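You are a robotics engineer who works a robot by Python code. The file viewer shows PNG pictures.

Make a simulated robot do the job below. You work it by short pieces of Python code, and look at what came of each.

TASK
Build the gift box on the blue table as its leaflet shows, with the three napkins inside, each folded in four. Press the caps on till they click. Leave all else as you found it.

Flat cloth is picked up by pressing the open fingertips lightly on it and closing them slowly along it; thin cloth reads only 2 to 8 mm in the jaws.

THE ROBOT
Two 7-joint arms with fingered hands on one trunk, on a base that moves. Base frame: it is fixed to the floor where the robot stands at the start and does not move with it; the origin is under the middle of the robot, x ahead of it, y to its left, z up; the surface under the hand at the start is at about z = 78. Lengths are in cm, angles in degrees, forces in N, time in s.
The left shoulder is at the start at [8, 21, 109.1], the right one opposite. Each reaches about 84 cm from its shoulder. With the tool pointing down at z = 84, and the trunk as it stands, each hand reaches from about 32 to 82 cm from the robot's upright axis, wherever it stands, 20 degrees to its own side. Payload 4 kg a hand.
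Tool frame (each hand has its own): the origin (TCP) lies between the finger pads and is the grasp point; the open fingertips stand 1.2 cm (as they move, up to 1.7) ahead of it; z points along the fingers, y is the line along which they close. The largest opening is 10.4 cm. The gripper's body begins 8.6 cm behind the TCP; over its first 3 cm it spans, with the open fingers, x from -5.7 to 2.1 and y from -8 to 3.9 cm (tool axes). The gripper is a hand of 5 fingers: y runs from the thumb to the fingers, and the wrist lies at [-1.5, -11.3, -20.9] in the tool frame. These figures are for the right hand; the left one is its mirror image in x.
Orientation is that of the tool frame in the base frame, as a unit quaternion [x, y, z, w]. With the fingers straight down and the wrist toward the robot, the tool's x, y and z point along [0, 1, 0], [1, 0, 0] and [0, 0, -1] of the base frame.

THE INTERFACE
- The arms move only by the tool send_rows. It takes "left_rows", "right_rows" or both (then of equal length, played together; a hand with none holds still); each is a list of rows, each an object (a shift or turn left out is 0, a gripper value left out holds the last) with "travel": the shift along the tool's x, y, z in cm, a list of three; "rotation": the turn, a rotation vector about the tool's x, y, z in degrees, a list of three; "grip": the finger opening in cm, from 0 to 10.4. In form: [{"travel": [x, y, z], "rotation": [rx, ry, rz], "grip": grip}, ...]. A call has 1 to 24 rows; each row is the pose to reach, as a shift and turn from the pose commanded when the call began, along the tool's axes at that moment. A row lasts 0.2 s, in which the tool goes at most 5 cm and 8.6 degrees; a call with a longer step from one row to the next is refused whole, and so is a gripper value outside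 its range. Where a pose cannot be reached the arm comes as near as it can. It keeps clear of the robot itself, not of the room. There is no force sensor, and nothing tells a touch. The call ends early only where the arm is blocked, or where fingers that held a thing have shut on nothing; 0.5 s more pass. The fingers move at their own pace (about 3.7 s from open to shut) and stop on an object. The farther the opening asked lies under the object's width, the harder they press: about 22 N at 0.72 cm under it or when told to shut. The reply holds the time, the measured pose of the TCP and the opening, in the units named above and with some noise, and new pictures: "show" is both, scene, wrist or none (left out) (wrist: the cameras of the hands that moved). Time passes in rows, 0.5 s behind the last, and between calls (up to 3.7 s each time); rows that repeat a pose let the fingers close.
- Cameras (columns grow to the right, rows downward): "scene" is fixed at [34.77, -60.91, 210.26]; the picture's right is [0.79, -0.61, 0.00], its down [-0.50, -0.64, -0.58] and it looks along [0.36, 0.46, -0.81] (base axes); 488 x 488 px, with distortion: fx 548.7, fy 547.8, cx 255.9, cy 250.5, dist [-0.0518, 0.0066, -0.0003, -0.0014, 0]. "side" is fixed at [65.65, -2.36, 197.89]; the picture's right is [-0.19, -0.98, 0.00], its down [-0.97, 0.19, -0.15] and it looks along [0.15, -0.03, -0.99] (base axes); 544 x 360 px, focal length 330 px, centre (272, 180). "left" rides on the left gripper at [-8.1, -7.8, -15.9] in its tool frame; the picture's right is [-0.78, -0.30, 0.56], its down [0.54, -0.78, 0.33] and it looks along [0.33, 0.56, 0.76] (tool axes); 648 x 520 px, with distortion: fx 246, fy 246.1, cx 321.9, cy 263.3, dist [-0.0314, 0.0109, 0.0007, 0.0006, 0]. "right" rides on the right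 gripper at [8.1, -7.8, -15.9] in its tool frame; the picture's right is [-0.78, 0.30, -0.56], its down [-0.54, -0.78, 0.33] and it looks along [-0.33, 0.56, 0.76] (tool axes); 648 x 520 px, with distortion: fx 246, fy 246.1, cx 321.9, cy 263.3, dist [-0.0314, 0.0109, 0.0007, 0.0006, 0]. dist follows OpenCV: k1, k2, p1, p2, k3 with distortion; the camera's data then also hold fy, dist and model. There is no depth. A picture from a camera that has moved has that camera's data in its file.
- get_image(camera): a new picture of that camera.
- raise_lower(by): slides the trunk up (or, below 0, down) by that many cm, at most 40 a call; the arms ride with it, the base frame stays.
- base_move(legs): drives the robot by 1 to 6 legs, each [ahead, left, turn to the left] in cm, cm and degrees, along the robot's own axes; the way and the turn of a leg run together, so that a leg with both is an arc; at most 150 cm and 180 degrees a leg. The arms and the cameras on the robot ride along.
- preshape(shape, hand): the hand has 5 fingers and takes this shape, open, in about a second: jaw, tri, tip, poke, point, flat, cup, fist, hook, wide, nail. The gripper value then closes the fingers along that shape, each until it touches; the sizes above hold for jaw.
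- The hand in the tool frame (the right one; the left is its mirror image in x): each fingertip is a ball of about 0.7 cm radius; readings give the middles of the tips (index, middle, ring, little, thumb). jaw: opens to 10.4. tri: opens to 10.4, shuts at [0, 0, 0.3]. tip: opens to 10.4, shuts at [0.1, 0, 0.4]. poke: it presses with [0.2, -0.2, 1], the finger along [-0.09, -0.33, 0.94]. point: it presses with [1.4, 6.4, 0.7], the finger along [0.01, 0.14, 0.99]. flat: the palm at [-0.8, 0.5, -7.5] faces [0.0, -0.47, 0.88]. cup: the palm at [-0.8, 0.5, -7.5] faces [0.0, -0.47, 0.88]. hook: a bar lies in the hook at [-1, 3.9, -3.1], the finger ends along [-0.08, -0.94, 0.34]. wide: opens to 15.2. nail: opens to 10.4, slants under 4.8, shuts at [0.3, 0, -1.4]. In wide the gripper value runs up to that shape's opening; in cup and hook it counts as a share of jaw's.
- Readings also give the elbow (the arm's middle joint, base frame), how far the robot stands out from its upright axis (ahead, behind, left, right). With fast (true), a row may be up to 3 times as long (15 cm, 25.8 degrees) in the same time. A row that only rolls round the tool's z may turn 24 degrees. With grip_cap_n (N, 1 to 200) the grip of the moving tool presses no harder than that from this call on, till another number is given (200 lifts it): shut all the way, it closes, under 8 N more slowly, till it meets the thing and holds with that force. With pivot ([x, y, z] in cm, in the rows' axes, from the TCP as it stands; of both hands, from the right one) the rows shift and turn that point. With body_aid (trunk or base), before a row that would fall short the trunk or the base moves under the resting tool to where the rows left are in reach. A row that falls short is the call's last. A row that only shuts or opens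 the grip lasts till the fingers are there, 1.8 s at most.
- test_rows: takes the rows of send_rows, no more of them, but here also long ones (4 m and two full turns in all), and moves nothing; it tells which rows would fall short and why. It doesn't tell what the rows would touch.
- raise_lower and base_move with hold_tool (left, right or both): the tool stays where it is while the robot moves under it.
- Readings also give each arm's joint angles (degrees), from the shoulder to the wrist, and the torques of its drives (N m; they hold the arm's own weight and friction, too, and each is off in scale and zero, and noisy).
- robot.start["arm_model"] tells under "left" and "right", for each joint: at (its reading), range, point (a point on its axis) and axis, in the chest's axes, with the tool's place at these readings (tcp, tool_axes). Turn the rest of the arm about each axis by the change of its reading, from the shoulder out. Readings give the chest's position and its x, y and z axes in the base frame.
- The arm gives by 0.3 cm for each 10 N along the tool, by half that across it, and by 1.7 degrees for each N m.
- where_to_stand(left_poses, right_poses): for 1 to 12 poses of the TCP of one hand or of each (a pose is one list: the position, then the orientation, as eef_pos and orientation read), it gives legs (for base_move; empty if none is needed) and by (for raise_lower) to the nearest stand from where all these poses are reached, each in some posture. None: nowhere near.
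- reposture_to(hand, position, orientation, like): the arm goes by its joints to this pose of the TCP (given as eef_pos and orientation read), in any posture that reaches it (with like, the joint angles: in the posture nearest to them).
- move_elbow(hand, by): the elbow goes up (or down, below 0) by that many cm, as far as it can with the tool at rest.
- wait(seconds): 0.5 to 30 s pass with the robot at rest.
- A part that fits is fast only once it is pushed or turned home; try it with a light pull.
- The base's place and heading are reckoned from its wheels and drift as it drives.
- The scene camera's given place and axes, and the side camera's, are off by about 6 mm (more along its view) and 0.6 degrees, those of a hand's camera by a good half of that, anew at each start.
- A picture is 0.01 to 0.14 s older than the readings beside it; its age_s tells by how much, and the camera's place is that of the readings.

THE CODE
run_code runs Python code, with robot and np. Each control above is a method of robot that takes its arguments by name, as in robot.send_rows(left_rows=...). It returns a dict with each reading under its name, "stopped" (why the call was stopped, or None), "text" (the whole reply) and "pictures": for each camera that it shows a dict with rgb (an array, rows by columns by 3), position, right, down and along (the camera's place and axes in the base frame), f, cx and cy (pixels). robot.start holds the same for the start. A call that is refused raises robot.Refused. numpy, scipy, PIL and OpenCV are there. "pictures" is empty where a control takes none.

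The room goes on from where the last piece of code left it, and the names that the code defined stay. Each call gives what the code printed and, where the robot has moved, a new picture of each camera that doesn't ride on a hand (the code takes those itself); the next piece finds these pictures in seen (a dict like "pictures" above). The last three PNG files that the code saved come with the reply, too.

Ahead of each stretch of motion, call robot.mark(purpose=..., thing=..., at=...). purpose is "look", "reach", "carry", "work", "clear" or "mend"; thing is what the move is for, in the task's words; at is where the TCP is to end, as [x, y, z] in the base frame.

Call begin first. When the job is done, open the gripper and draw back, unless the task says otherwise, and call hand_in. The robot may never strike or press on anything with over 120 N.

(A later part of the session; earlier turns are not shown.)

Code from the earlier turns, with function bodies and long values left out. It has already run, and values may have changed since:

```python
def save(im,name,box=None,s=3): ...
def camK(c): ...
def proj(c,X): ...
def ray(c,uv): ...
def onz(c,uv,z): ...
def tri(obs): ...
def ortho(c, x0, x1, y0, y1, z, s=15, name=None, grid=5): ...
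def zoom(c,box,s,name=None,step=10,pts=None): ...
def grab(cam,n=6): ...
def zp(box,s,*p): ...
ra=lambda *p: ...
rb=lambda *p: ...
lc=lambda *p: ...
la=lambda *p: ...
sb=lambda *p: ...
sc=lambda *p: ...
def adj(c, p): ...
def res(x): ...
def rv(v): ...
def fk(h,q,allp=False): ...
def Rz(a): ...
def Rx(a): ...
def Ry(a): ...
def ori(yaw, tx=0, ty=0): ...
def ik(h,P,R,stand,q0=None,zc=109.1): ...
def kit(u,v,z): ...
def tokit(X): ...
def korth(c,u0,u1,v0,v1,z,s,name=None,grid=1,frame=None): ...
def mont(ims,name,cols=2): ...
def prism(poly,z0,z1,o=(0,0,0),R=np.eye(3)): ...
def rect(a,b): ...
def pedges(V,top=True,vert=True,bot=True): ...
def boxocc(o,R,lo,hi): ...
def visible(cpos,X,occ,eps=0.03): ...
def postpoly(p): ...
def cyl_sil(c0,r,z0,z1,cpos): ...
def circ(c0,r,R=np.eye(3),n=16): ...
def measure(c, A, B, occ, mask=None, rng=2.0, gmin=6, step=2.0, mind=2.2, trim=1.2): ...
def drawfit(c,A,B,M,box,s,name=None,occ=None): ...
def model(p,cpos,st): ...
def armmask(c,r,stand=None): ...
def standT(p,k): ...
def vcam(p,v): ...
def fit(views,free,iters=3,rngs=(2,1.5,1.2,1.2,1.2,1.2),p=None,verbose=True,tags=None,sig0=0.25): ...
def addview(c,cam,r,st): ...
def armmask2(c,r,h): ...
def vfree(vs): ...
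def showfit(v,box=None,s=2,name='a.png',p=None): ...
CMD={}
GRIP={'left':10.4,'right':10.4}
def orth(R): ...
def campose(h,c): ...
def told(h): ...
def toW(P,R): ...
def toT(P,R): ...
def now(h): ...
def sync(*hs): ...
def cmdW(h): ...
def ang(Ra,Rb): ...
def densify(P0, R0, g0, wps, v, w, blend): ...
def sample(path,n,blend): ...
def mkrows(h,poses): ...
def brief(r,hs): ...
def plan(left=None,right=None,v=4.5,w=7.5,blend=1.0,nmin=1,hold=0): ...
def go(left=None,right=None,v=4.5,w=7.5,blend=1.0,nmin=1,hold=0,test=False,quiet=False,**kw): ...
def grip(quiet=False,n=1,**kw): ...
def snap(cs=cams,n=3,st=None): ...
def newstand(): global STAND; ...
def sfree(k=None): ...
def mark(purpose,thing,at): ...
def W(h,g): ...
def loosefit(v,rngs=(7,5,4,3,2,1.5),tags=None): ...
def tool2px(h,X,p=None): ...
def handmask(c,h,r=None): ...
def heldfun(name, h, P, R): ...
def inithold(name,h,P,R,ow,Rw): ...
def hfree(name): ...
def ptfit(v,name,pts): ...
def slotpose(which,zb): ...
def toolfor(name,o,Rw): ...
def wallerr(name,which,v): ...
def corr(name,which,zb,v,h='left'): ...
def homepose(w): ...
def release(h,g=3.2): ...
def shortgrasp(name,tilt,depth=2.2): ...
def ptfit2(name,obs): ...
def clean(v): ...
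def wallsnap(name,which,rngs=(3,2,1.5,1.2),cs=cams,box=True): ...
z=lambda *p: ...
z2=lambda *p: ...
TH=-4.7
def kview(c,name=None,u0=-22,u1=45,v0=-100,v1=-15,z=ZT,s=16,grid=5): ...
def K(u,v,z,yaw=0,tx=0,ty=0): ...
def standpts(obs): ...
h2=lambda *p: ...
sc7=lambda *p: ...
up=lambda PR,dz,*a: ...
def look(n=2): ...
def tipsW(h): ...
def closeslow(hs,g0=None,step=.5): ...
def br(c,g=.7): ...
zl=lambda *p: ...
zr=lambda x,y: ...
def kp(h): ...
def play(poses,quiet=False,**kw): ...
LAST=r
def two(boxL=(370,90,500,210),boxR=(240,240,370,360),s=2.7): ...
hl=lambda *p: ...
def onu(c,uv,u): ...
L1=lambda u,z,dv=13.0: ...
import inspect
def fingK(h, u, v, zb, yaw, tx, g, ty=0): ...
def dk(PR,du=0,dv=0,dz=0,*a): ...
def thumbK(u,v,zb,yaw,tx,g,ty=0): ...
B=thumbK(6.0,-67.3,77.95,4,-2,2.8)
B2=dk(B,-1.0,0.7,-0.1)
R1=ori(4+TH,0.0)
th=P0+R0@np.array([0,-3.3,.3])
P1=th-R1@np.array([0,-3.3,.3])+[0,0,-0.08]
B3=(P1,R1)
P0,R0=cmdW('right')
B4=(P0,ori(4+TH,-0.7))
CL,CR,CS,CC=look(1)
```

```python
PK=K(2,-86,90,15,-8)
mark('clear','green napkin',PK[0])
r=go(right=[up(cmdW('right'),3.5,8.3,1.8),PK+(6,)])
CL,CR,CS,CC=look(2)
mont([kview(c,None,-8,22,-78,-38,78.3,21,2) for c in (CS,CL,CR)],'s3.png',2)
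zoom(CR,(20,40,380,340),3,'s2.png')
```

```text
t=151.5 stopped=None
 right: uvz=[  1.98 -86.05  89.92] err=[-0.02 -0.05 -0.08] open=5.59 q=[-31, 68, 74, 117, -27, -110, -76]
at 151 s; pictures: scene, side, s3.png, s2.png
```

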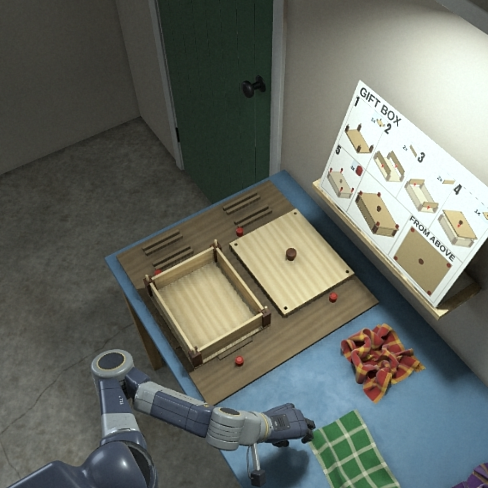

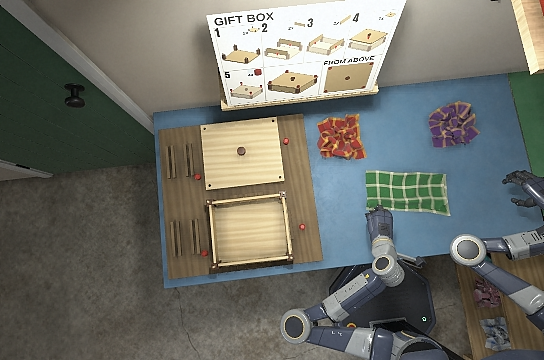

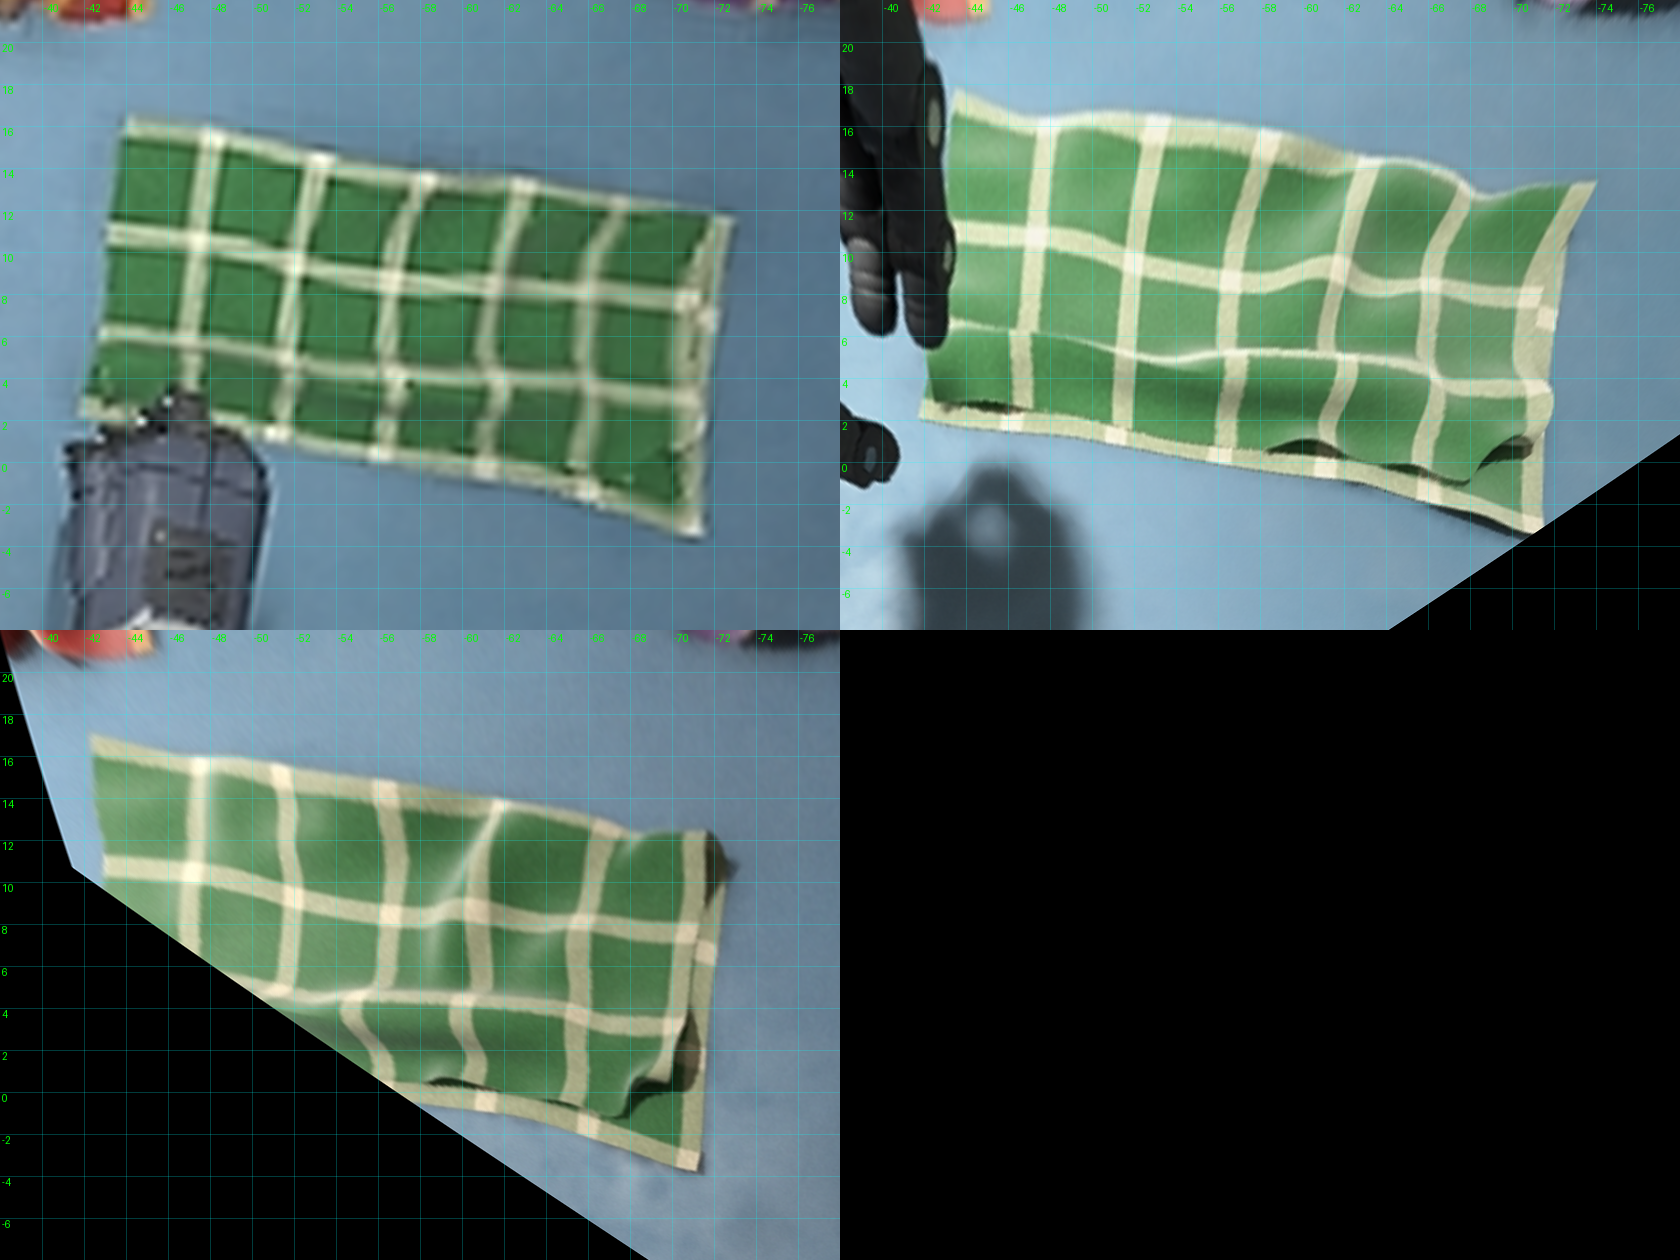

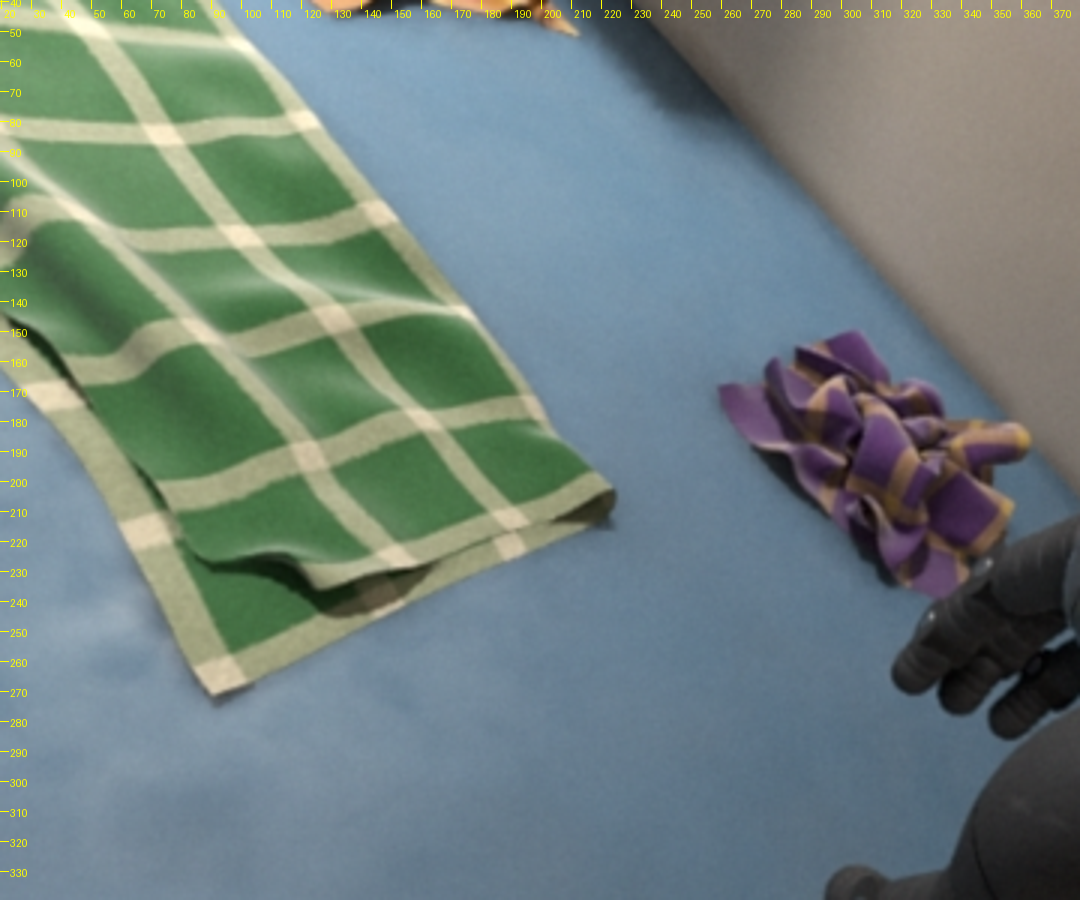

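```python
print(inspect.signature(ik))
G0=K(6.7,-57.2,78.95,-99,-3)
def tryik(h,PRs,q0=None):
    q=np.array(LAST[h+'_joint angles']) if q0 is None else q0
    for PR in PRs:
        o=ik(h,*toT(*PR[:2]),LAST['robot x, y, heading'],q); print(np.round(tokit(PR[0]),1),o); q=o[0]
path=[K(2,-50,86,-55,-5),up(G0,4),G0,up(G0,18),K(5,-30,104,-50,-5),K(7,0,104,0,-10),K(8,0,96,0,-10),K(-4.5,0,83,0,-10)]
tryik('left',path)
print(robot.start['arm_model']['left']['range'])
```

```text
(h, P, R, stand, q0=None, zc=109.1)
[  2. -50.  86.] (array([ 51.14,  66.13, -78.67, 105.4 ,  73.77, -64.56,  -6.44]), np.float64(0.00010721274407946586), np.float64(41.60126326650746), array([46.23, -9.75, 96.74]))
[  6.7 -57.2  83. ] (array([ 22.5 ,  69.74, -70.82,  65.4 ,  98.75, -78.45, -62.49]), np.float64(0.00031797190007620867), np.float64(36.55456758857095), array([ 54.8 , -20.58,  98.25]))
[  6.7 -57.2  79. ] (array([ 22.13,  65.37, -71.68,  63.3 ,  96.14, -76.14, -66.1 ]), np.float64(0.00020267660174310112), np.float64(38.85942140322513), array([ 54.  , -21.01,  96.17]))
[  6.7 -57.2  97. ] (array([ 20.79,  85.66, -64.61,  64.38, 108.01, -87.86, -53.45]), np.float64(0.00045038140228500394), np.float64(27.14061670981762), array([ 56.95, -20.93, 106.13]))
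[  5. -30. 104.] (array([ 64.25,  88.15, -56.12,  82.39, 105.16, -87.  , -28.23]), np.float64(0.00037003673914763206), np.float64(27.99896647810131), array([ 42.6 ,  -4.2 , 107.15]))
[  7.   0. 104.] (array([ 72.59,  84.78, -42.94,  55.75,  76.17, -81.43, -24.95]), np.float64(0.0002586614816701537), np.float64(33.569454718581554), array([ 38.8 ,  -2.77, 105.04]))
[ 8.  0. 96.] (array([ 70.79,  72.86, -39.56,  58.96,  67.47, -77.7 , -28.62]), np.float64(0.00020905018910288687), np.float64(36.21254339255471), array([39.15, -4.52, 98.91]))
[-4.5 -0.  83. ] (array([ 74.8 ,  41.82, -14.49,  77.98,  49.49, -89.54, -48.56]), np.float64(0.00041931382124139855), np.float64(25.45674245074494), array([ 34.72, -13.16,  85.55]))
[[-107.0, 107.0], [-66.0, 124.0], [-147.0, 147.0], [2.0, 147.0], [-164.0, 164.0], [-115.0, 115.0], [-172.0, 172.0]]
at 151 s; pictures: none, as the robot has not moved
```

```python
mark('reach','green napkin',G0[0])
LAST=robot.preshape(shape='jaw',hand='left'); GRIP['left']=LAST['left_opening']; sync('left'); print(GRIP)
r=go(left=[K(4,-53,86,-70,-5)+(6,),up(G0,3.2,4.4)])
CL,CR,CS,CC=look(2)
print(tokit(tipsW('left')))
mont([kview(c,None,-8,22,-78,-38,78.3,21,2) for c in (CL,CR)],'s3.png',2)
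```

```text
{'left': 10.29, 'right': 6.0}
t=156.0 stopped=None
 left: uvz=[  6.77 -57.05  82.03] err=[ 0.07  0.15 -0.12] open=4.37 q=[24, 74, -79, 67, 106, -73, -62]
[[  5.7  -59.84  81.75]
 [  7.41 -60.14  81.77]
 [  9.   -60.45  82.17]
 [ 10.49 -60.75  83.4 ]
 [  7.24 -54.09  81.61]]
at 156 s; pictures: scene, side, s3.png
```

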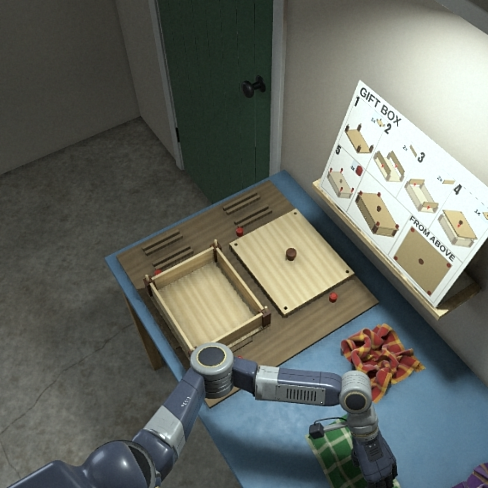

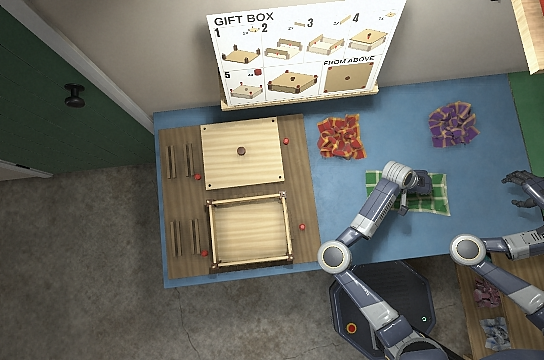

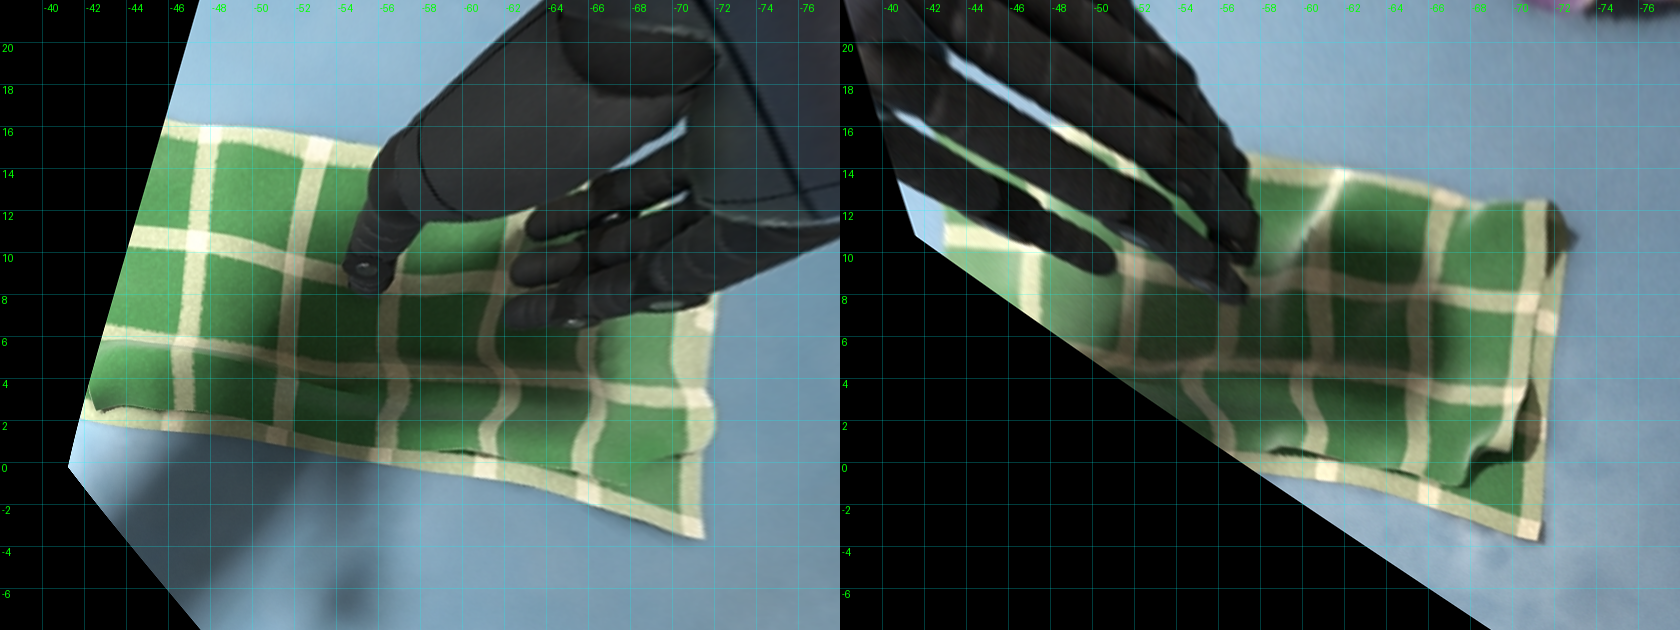

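```python
print(kp('left'),GRIP,LAST['clock'])
G0=K(6.7,-57.3,78.85,-99,-2.5)
mark('work','green napkin',G0[0])
r=go(left=[up(G0,1.0,4.4,1.5),G0+(4.4,.6)],blend=.3)
print(tokit(tipsW('left')))
r=play({'left':[CMD['left']+(g,) for g in (4.0,3.6)]})
CL,CR,CS,CC=look(2)
print(tokit(tipsW('left')))
mont([kview(c,None,-8,22,-78,-38,78.3,21,2) for c in (CL,CR)],'s3.png',2)
```

```text
[  6.7  -57.2   82.15] {'left': 4.4, 'right': 6.0} 156.0
t=157.0 stopped=None
 left: uvz=[  6.81 -57.12  79.16] err=[0.11 0.18 0.31] open=4.37 q=[24, 72, -81, 66, 104, -71, -65]
[[  5.75 -59.91  78.85]
 [  7.45 -60.2   78.88]
 [  9.04 -60.52  79.28]
 [ 10.52 -60.83  80.52]
 [  7.17 -54.24  78.81]]
t=158.1 stopped=None
 left: uvz=[  6.78 -57.19  78.95] err=[0.08 0.11 0.1 ] open=2.74 q=[24, 72, -81, 66, 104, -71, -65]
[[  5.89 -58.83  78.7 ]
 [  7.52 -59.51  78.79]
 [  9.09 -59.4   79.02]
 [ 10.67 -59.79  80.29]
 [  6.85 -55.93  78.72]]
at 158 s; pictures: scene, side, s3.png
```

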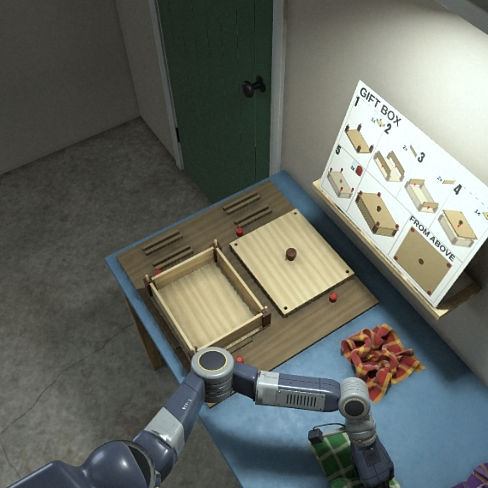

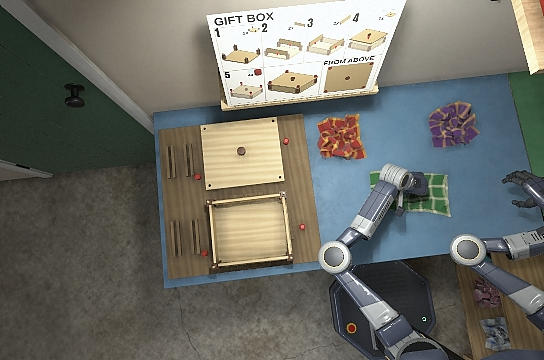

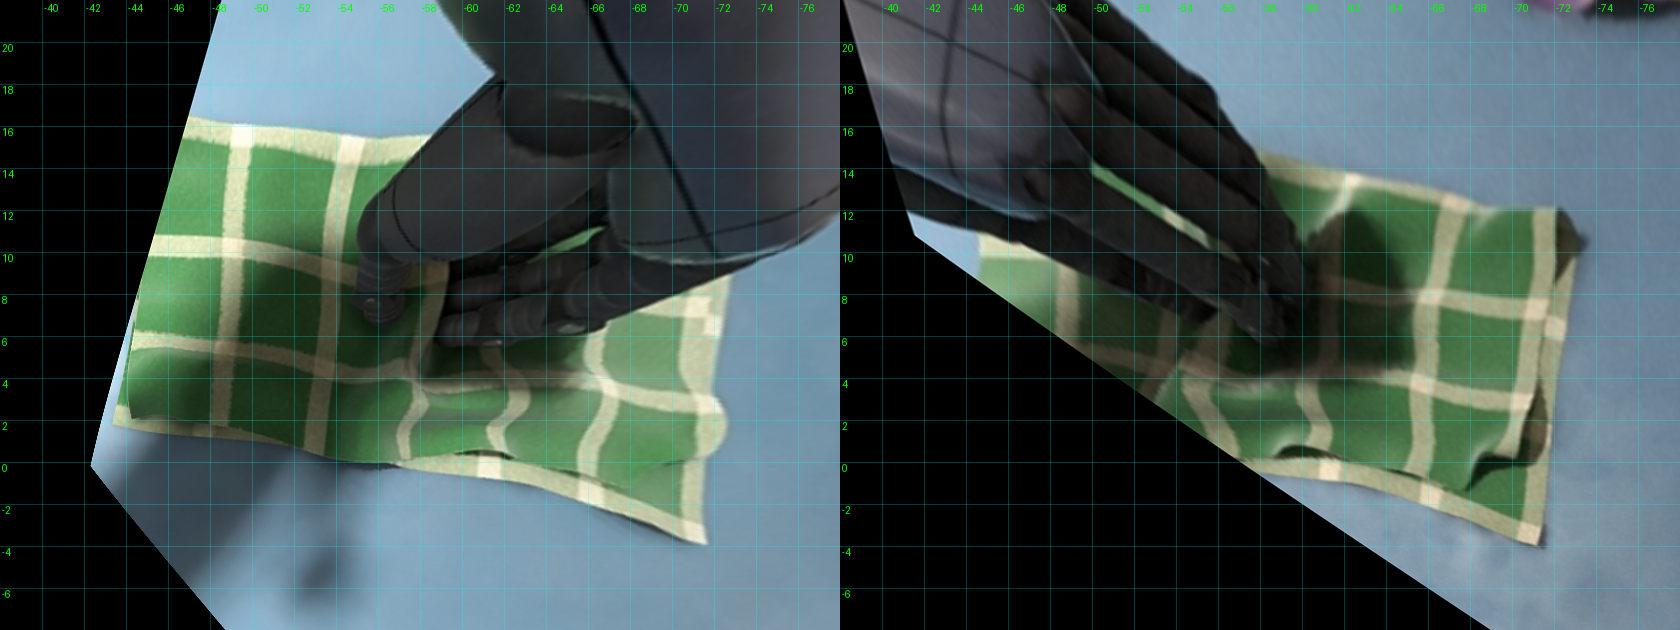

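```python
G1=dk(G0,0,0.15,-0.15)
r=play({'left':[toT(*G1)+(g,) for g in (3.6,3.0,2.2,1.3,.6,0,0)]})
CL,CR,CS,CC=look(2)
print(tokit(tipsW('left')))
mont([kview(c,None,-8,22,-78,-38,78.3,21,2) for c in (CL,CR)],'s3.png',2)
zoom(CL,(200,150,460,400),4,'s2.png')
```

```text
t=160.8 stopped=None
 left: uvz=[  6.86 -57.02  78.93] err=[0.16 0.13 0.23] open=1.11 q=[24, 71, -81, 66, 104, -71, -65]
[[  6.08 -58.13  78.71]
 [  7.83 -58.39  78.64]
 [  9.36 -58.3   78.96]
 [ 10.93 -58.69  80.19]
 [  6.67 -56.87  79.05]]
at 161 s; pictures: scene, side, s3.png, s2.png
```

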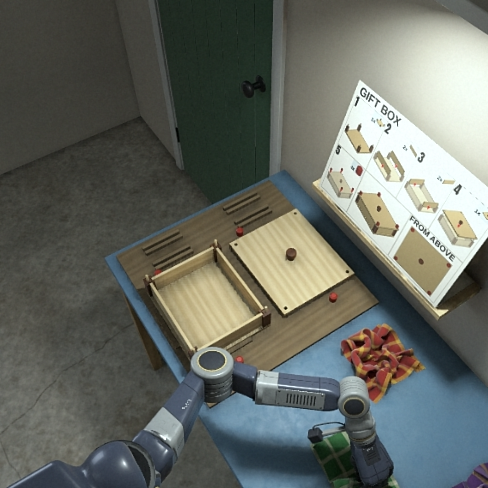

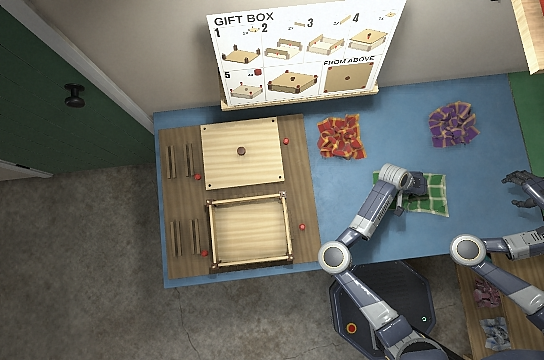

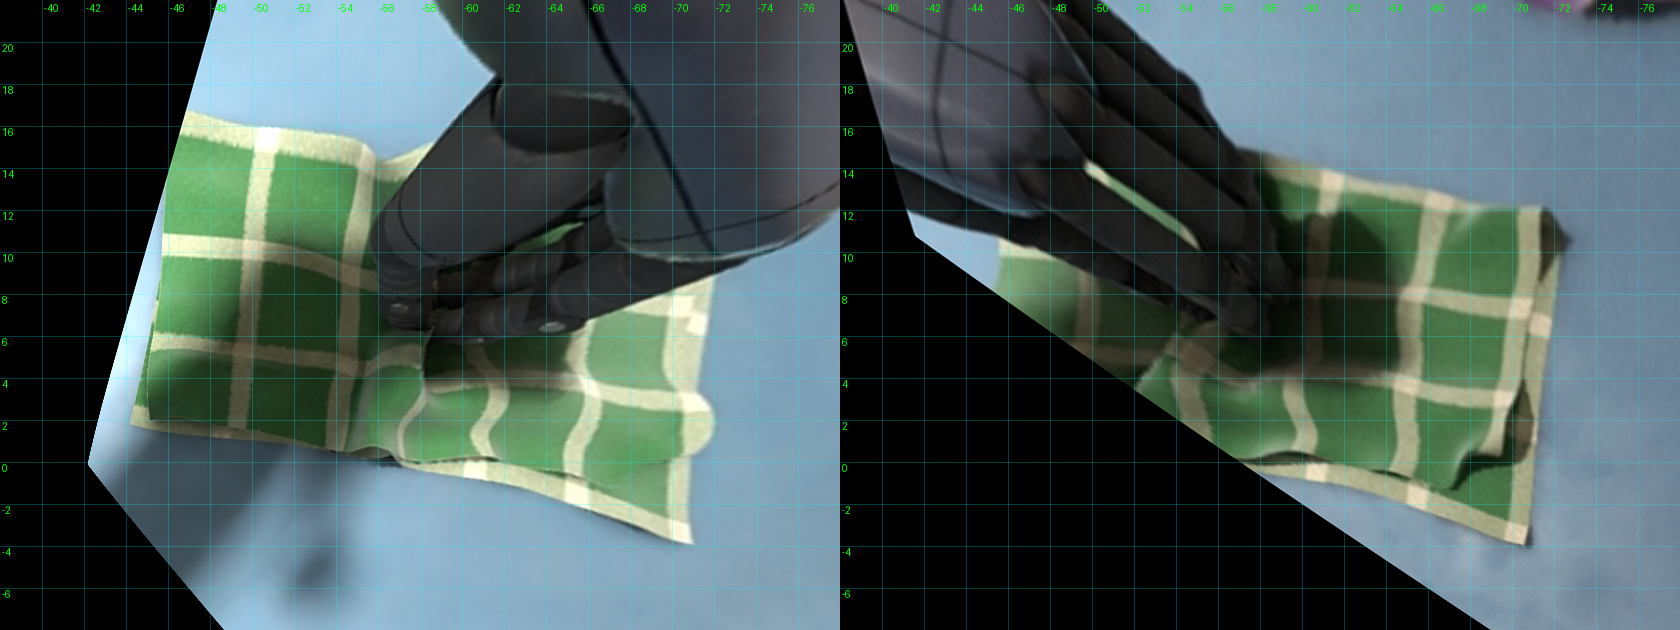

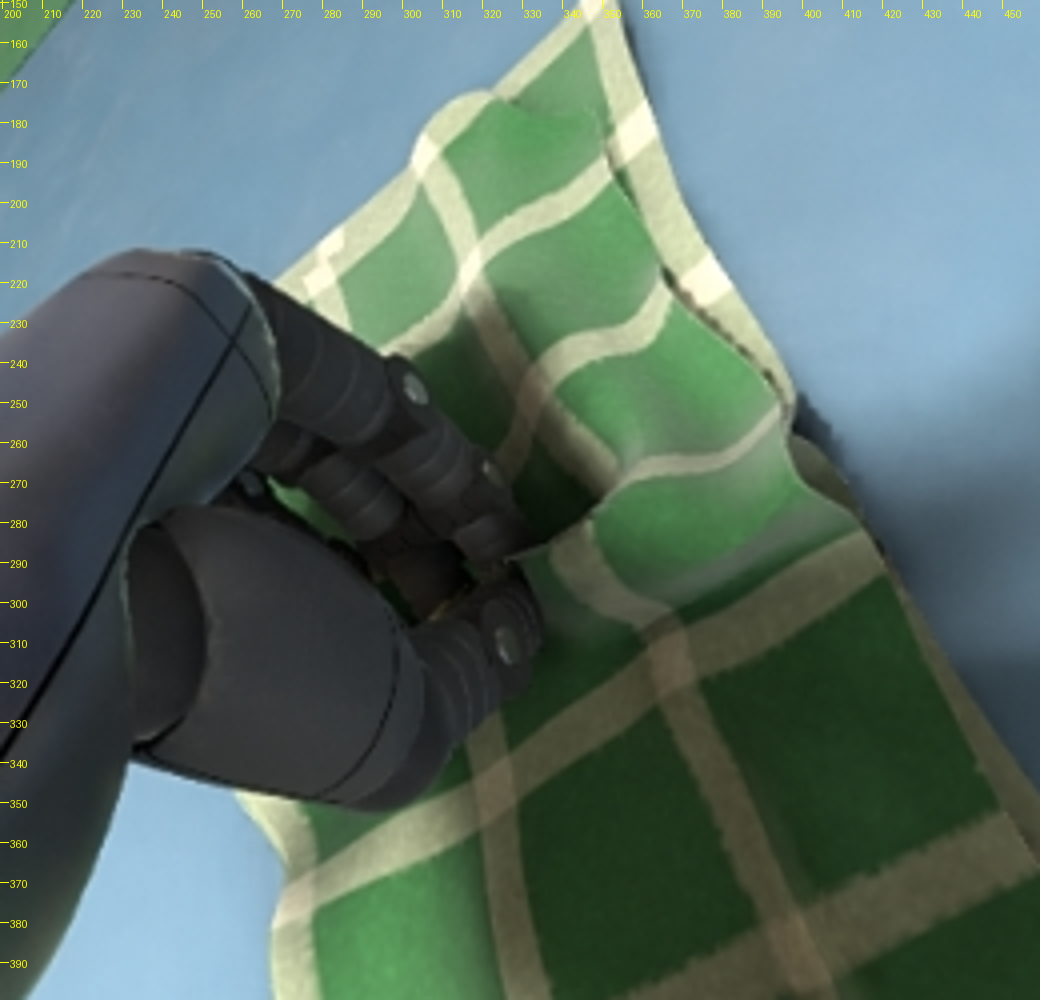

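```python
mark('work','green napkin',up(G1,8)[0])
r=go(left=[up(G1,2,0,.7),up(G1,8,0,1.8)])
CL,CR,CS,CC=look(2)
print(LAST['left_fingertips'])
zoom(CR,(0,0,300,280),4,'s1.png')
zoom(CL,(200,130,500,420),4,'s2.png')
```

```text
t=162.7 stopped=None
 left: uvz=[  6.79 -57.05  86.61] err=[ 0.09  0.1  -0.09] open=0.63 q=[24, 79, -76, 69, 108, -76, -59]
[[-0.72, 1.35, 0.37], [1.12, 1.07, 0.35], [2.75, 0.67, 0.01], [4.3, 0.78, -1.21], [-0.27, -0.13, -0.06]]
at 163 s; pictures: scene, side, s1.png, s2.png
```

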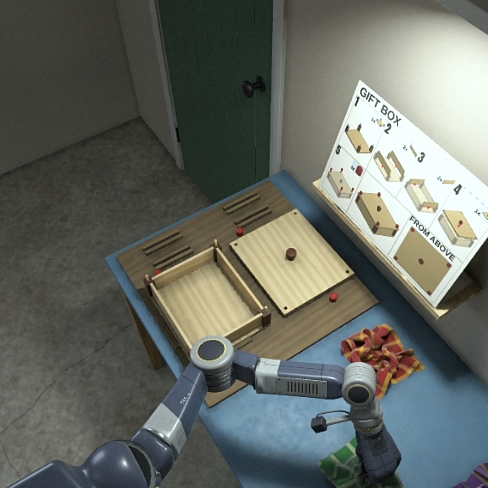

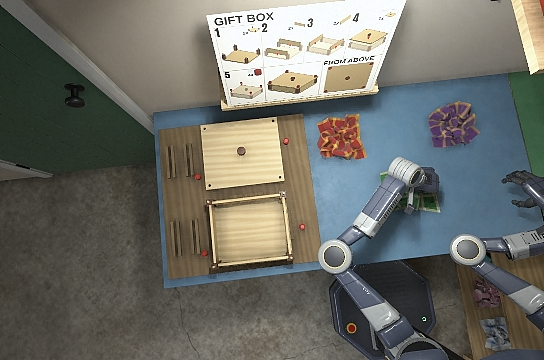

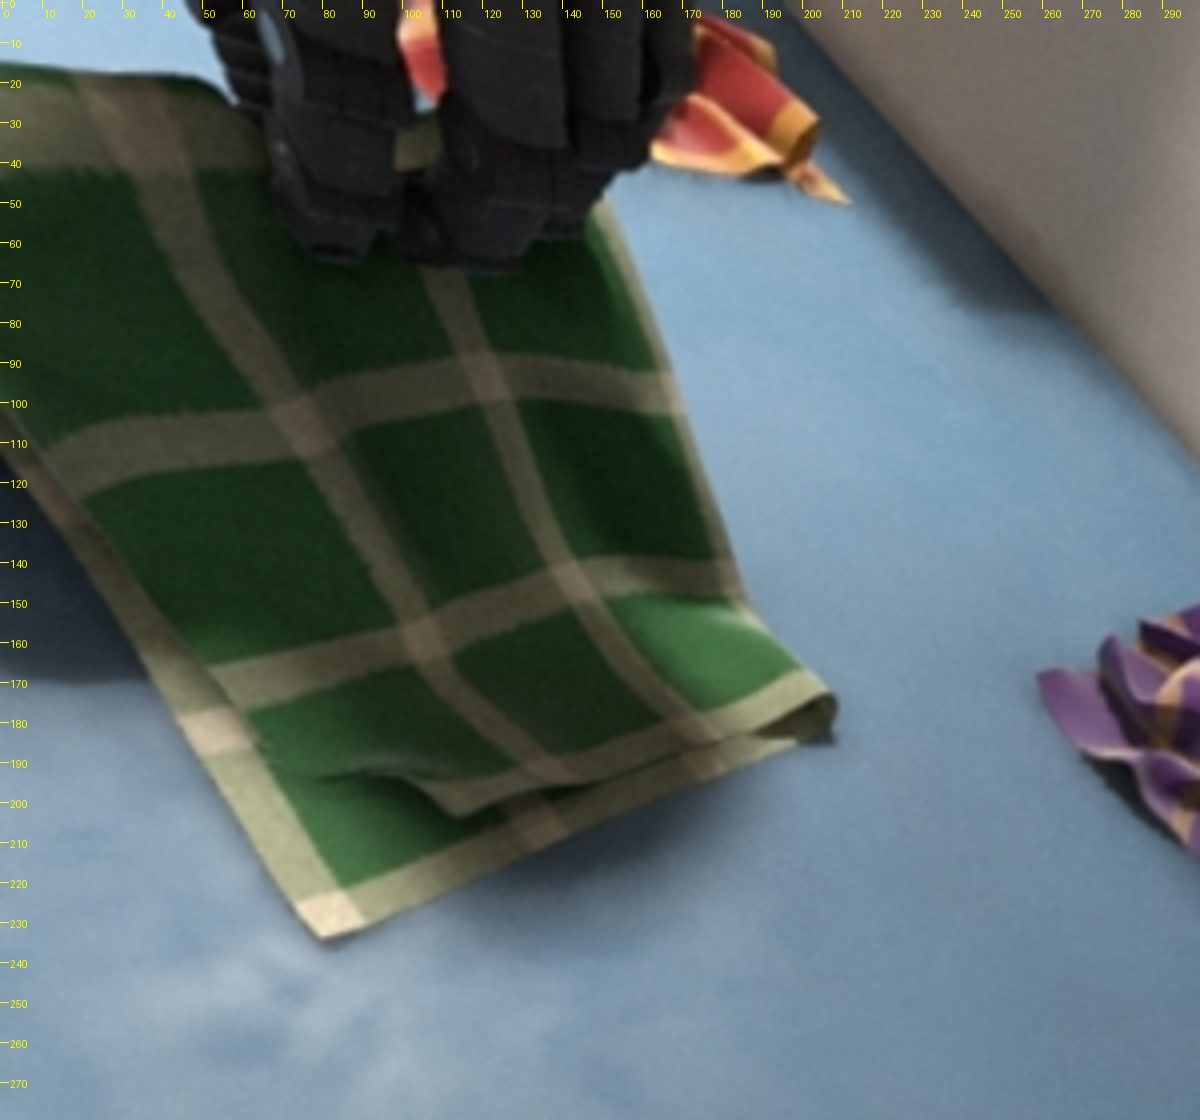

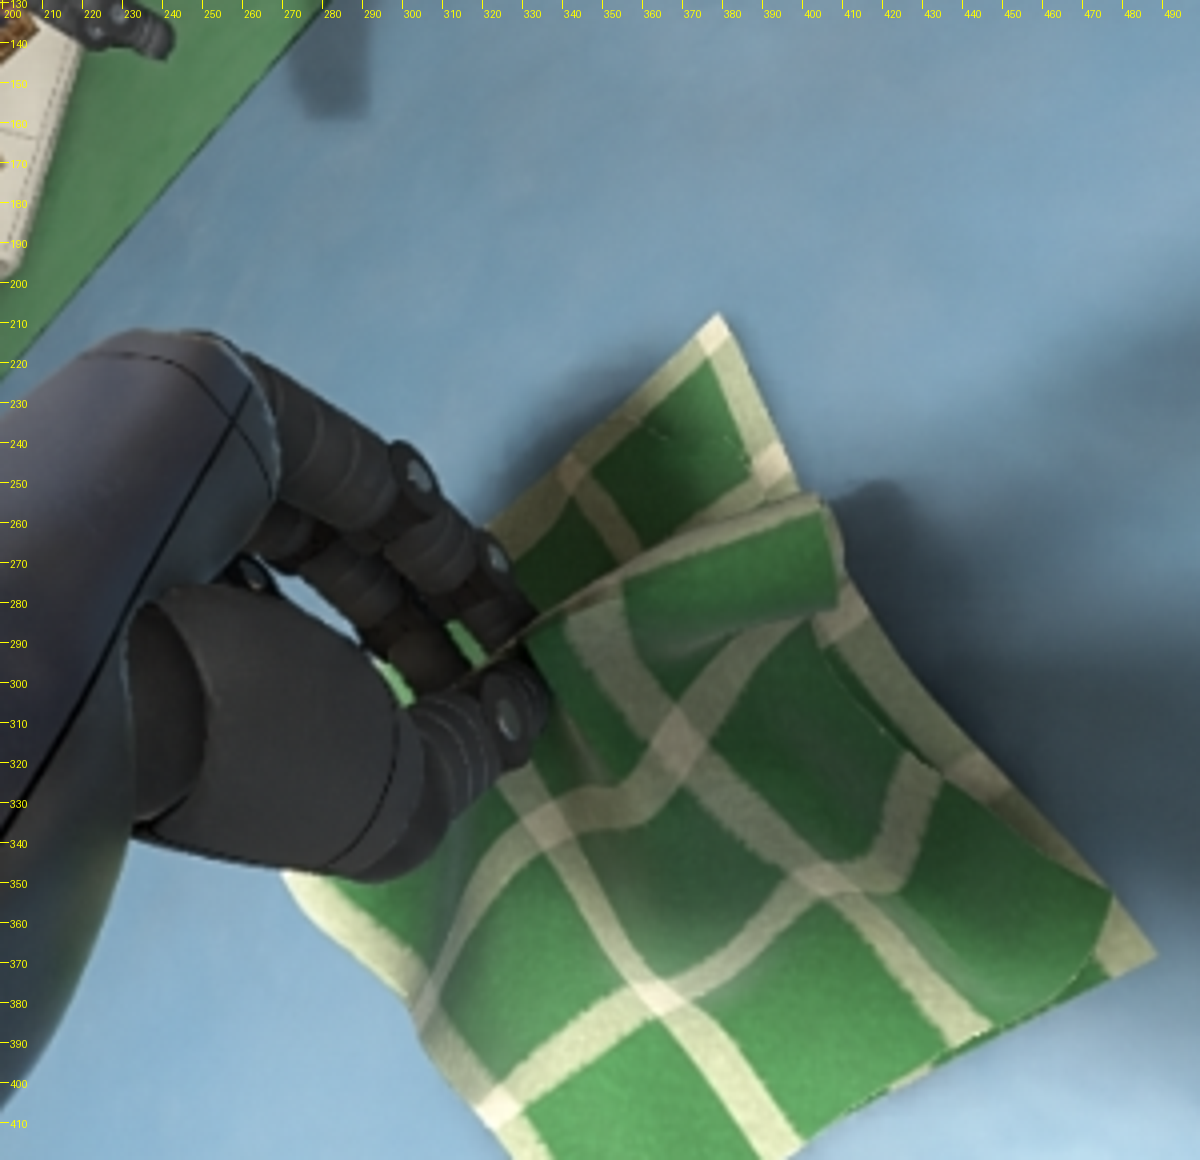

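```python
C1=K(5,-48,101,-85,-3)
mark('carry','green napkin',C1[0])
r=go(left=[up(G1,16,0,2.5),C1+(0,3)])
CL,CR,CS,CC=look(2)
print(LAST['left_fingertips'])
save(CR,'s1.png',(0,0,400,300),3)
zoom(CL,(200,130,500,420),4,'s2.png')
zoom(CC,(250,330,488,488),4,'s3.png')
```

```text
t=164.7 stopped=None
 left: uvz=[  5.07 -47.87 100.9 ] err=[ 0.07  0.13 -0.1 ] open=0.63 q=[40, 93, -65, 78, 116, -85, -42]
[[-0.72, 1.35, 0.37], [1.12, 1.07, 0.35], [2.75, 0.67, 0.01], [4.3, 0.78, -1.21], [-0.27, -0.13, -0.06]]
at 165 s; pictures: scene, side, s1.png, s2.png, s3.png
```

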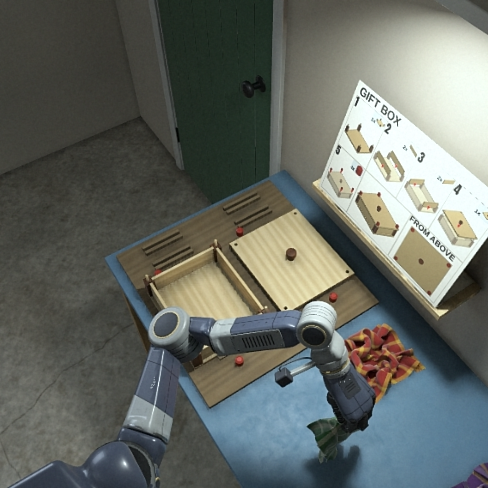

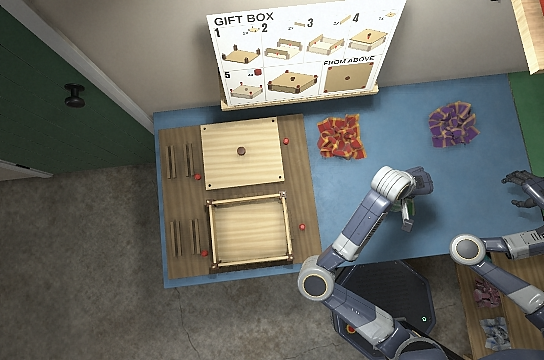

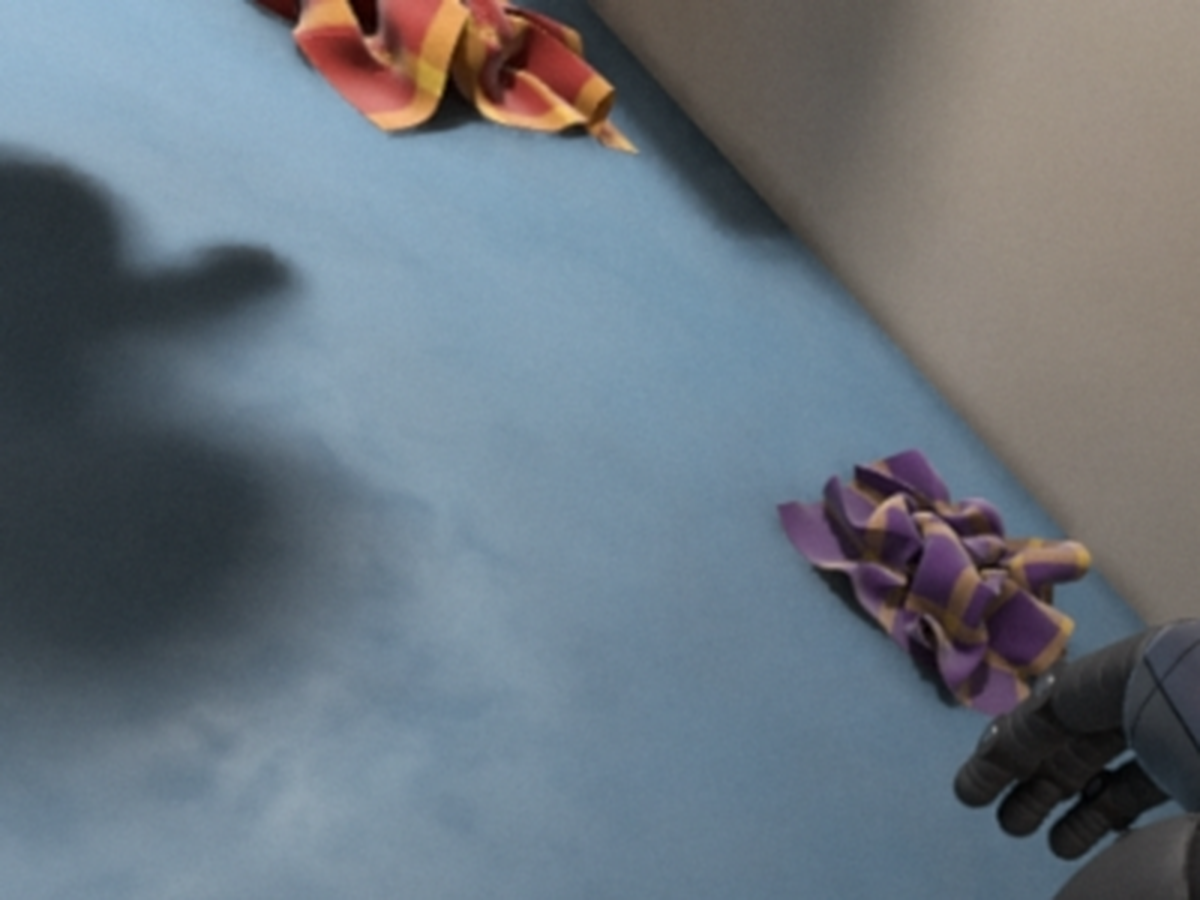

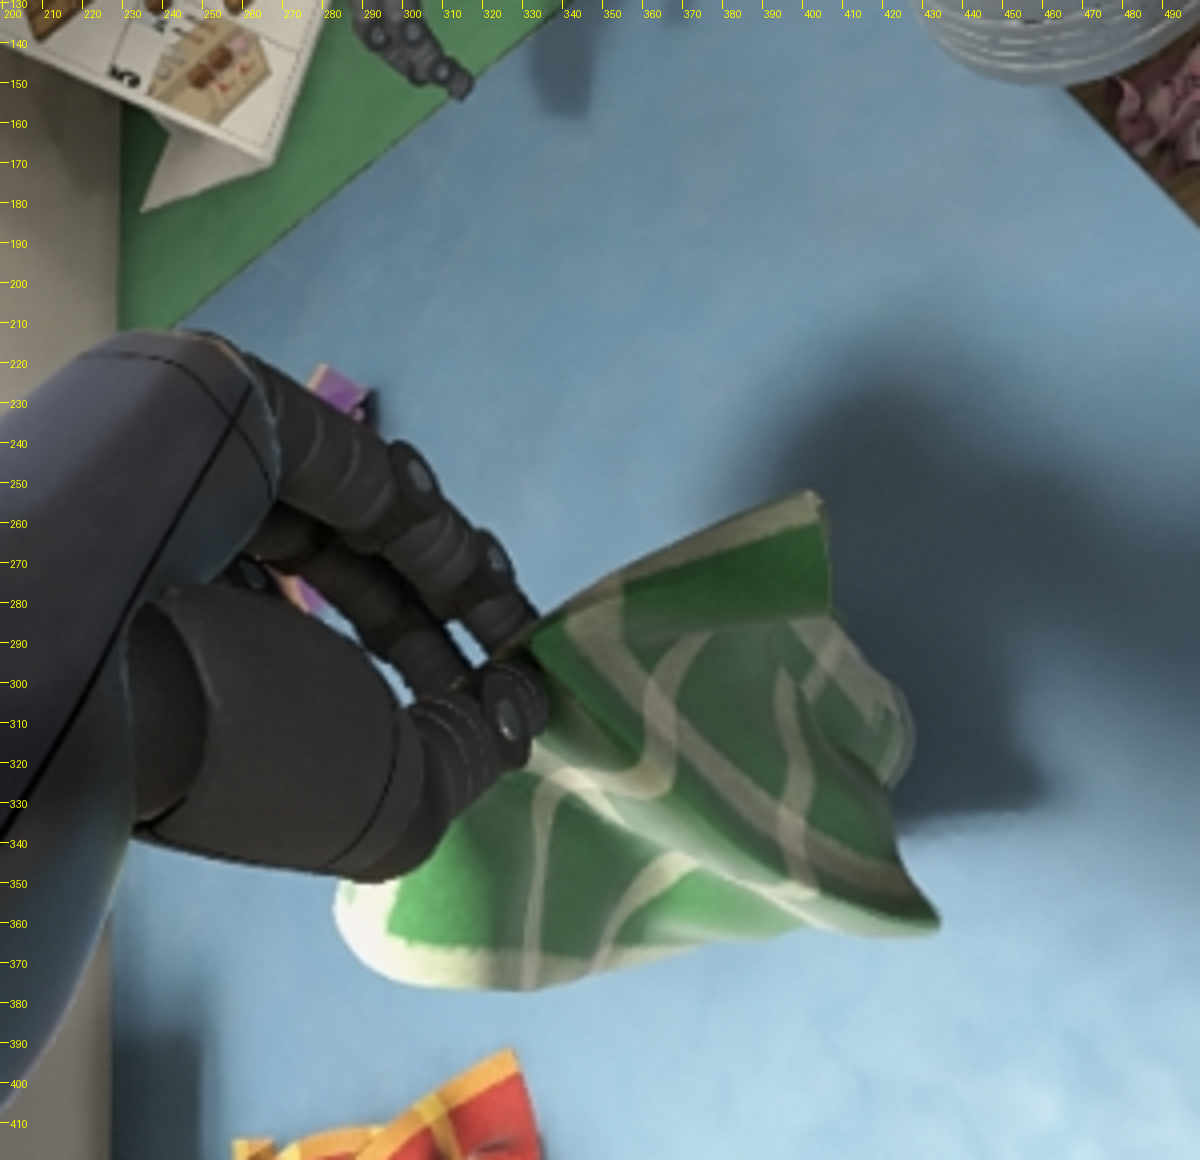

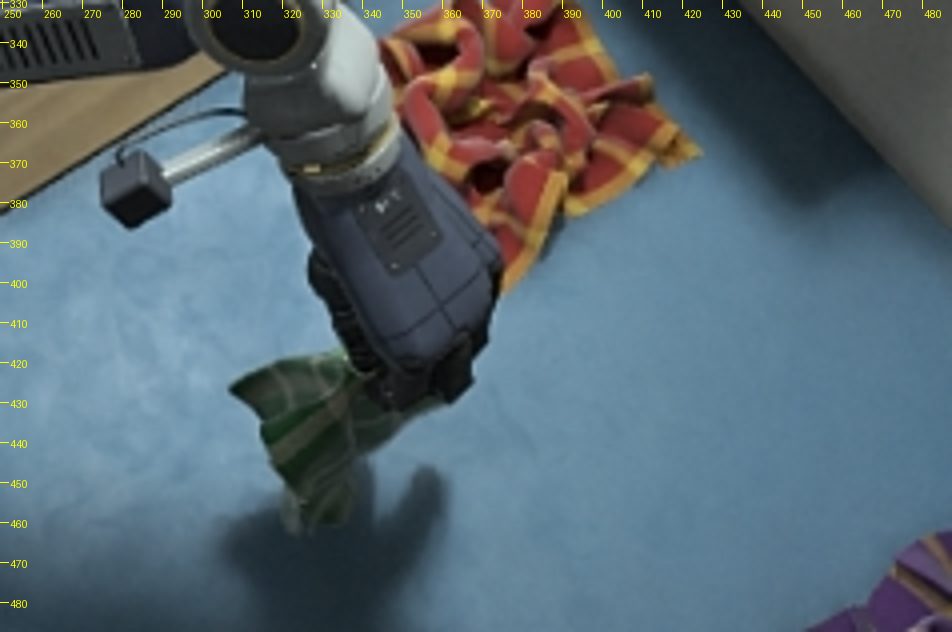

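```python
zoom(CS,(360,160,460,250),10,'s1.png')
zoom(CC,(290,400,380,480),11,'s2.png')
for a,b in [((434,361),(306.5,426.5)),((403,252),(320,462)),((283,355),(359,430))]:
    X,e=tri([(CL,a),(CC,b)]); print(tokit(X),e)
```

```text
[  0.94 -43.05  90.45] [0.11, 0.11]
[ -1.94 -51.59  96.  ] [0.55, 0.55]
[ 10.   -48.68  97.61] [3.19, 3.19]
at 165 s; pictures: s1.png, s2.png
```

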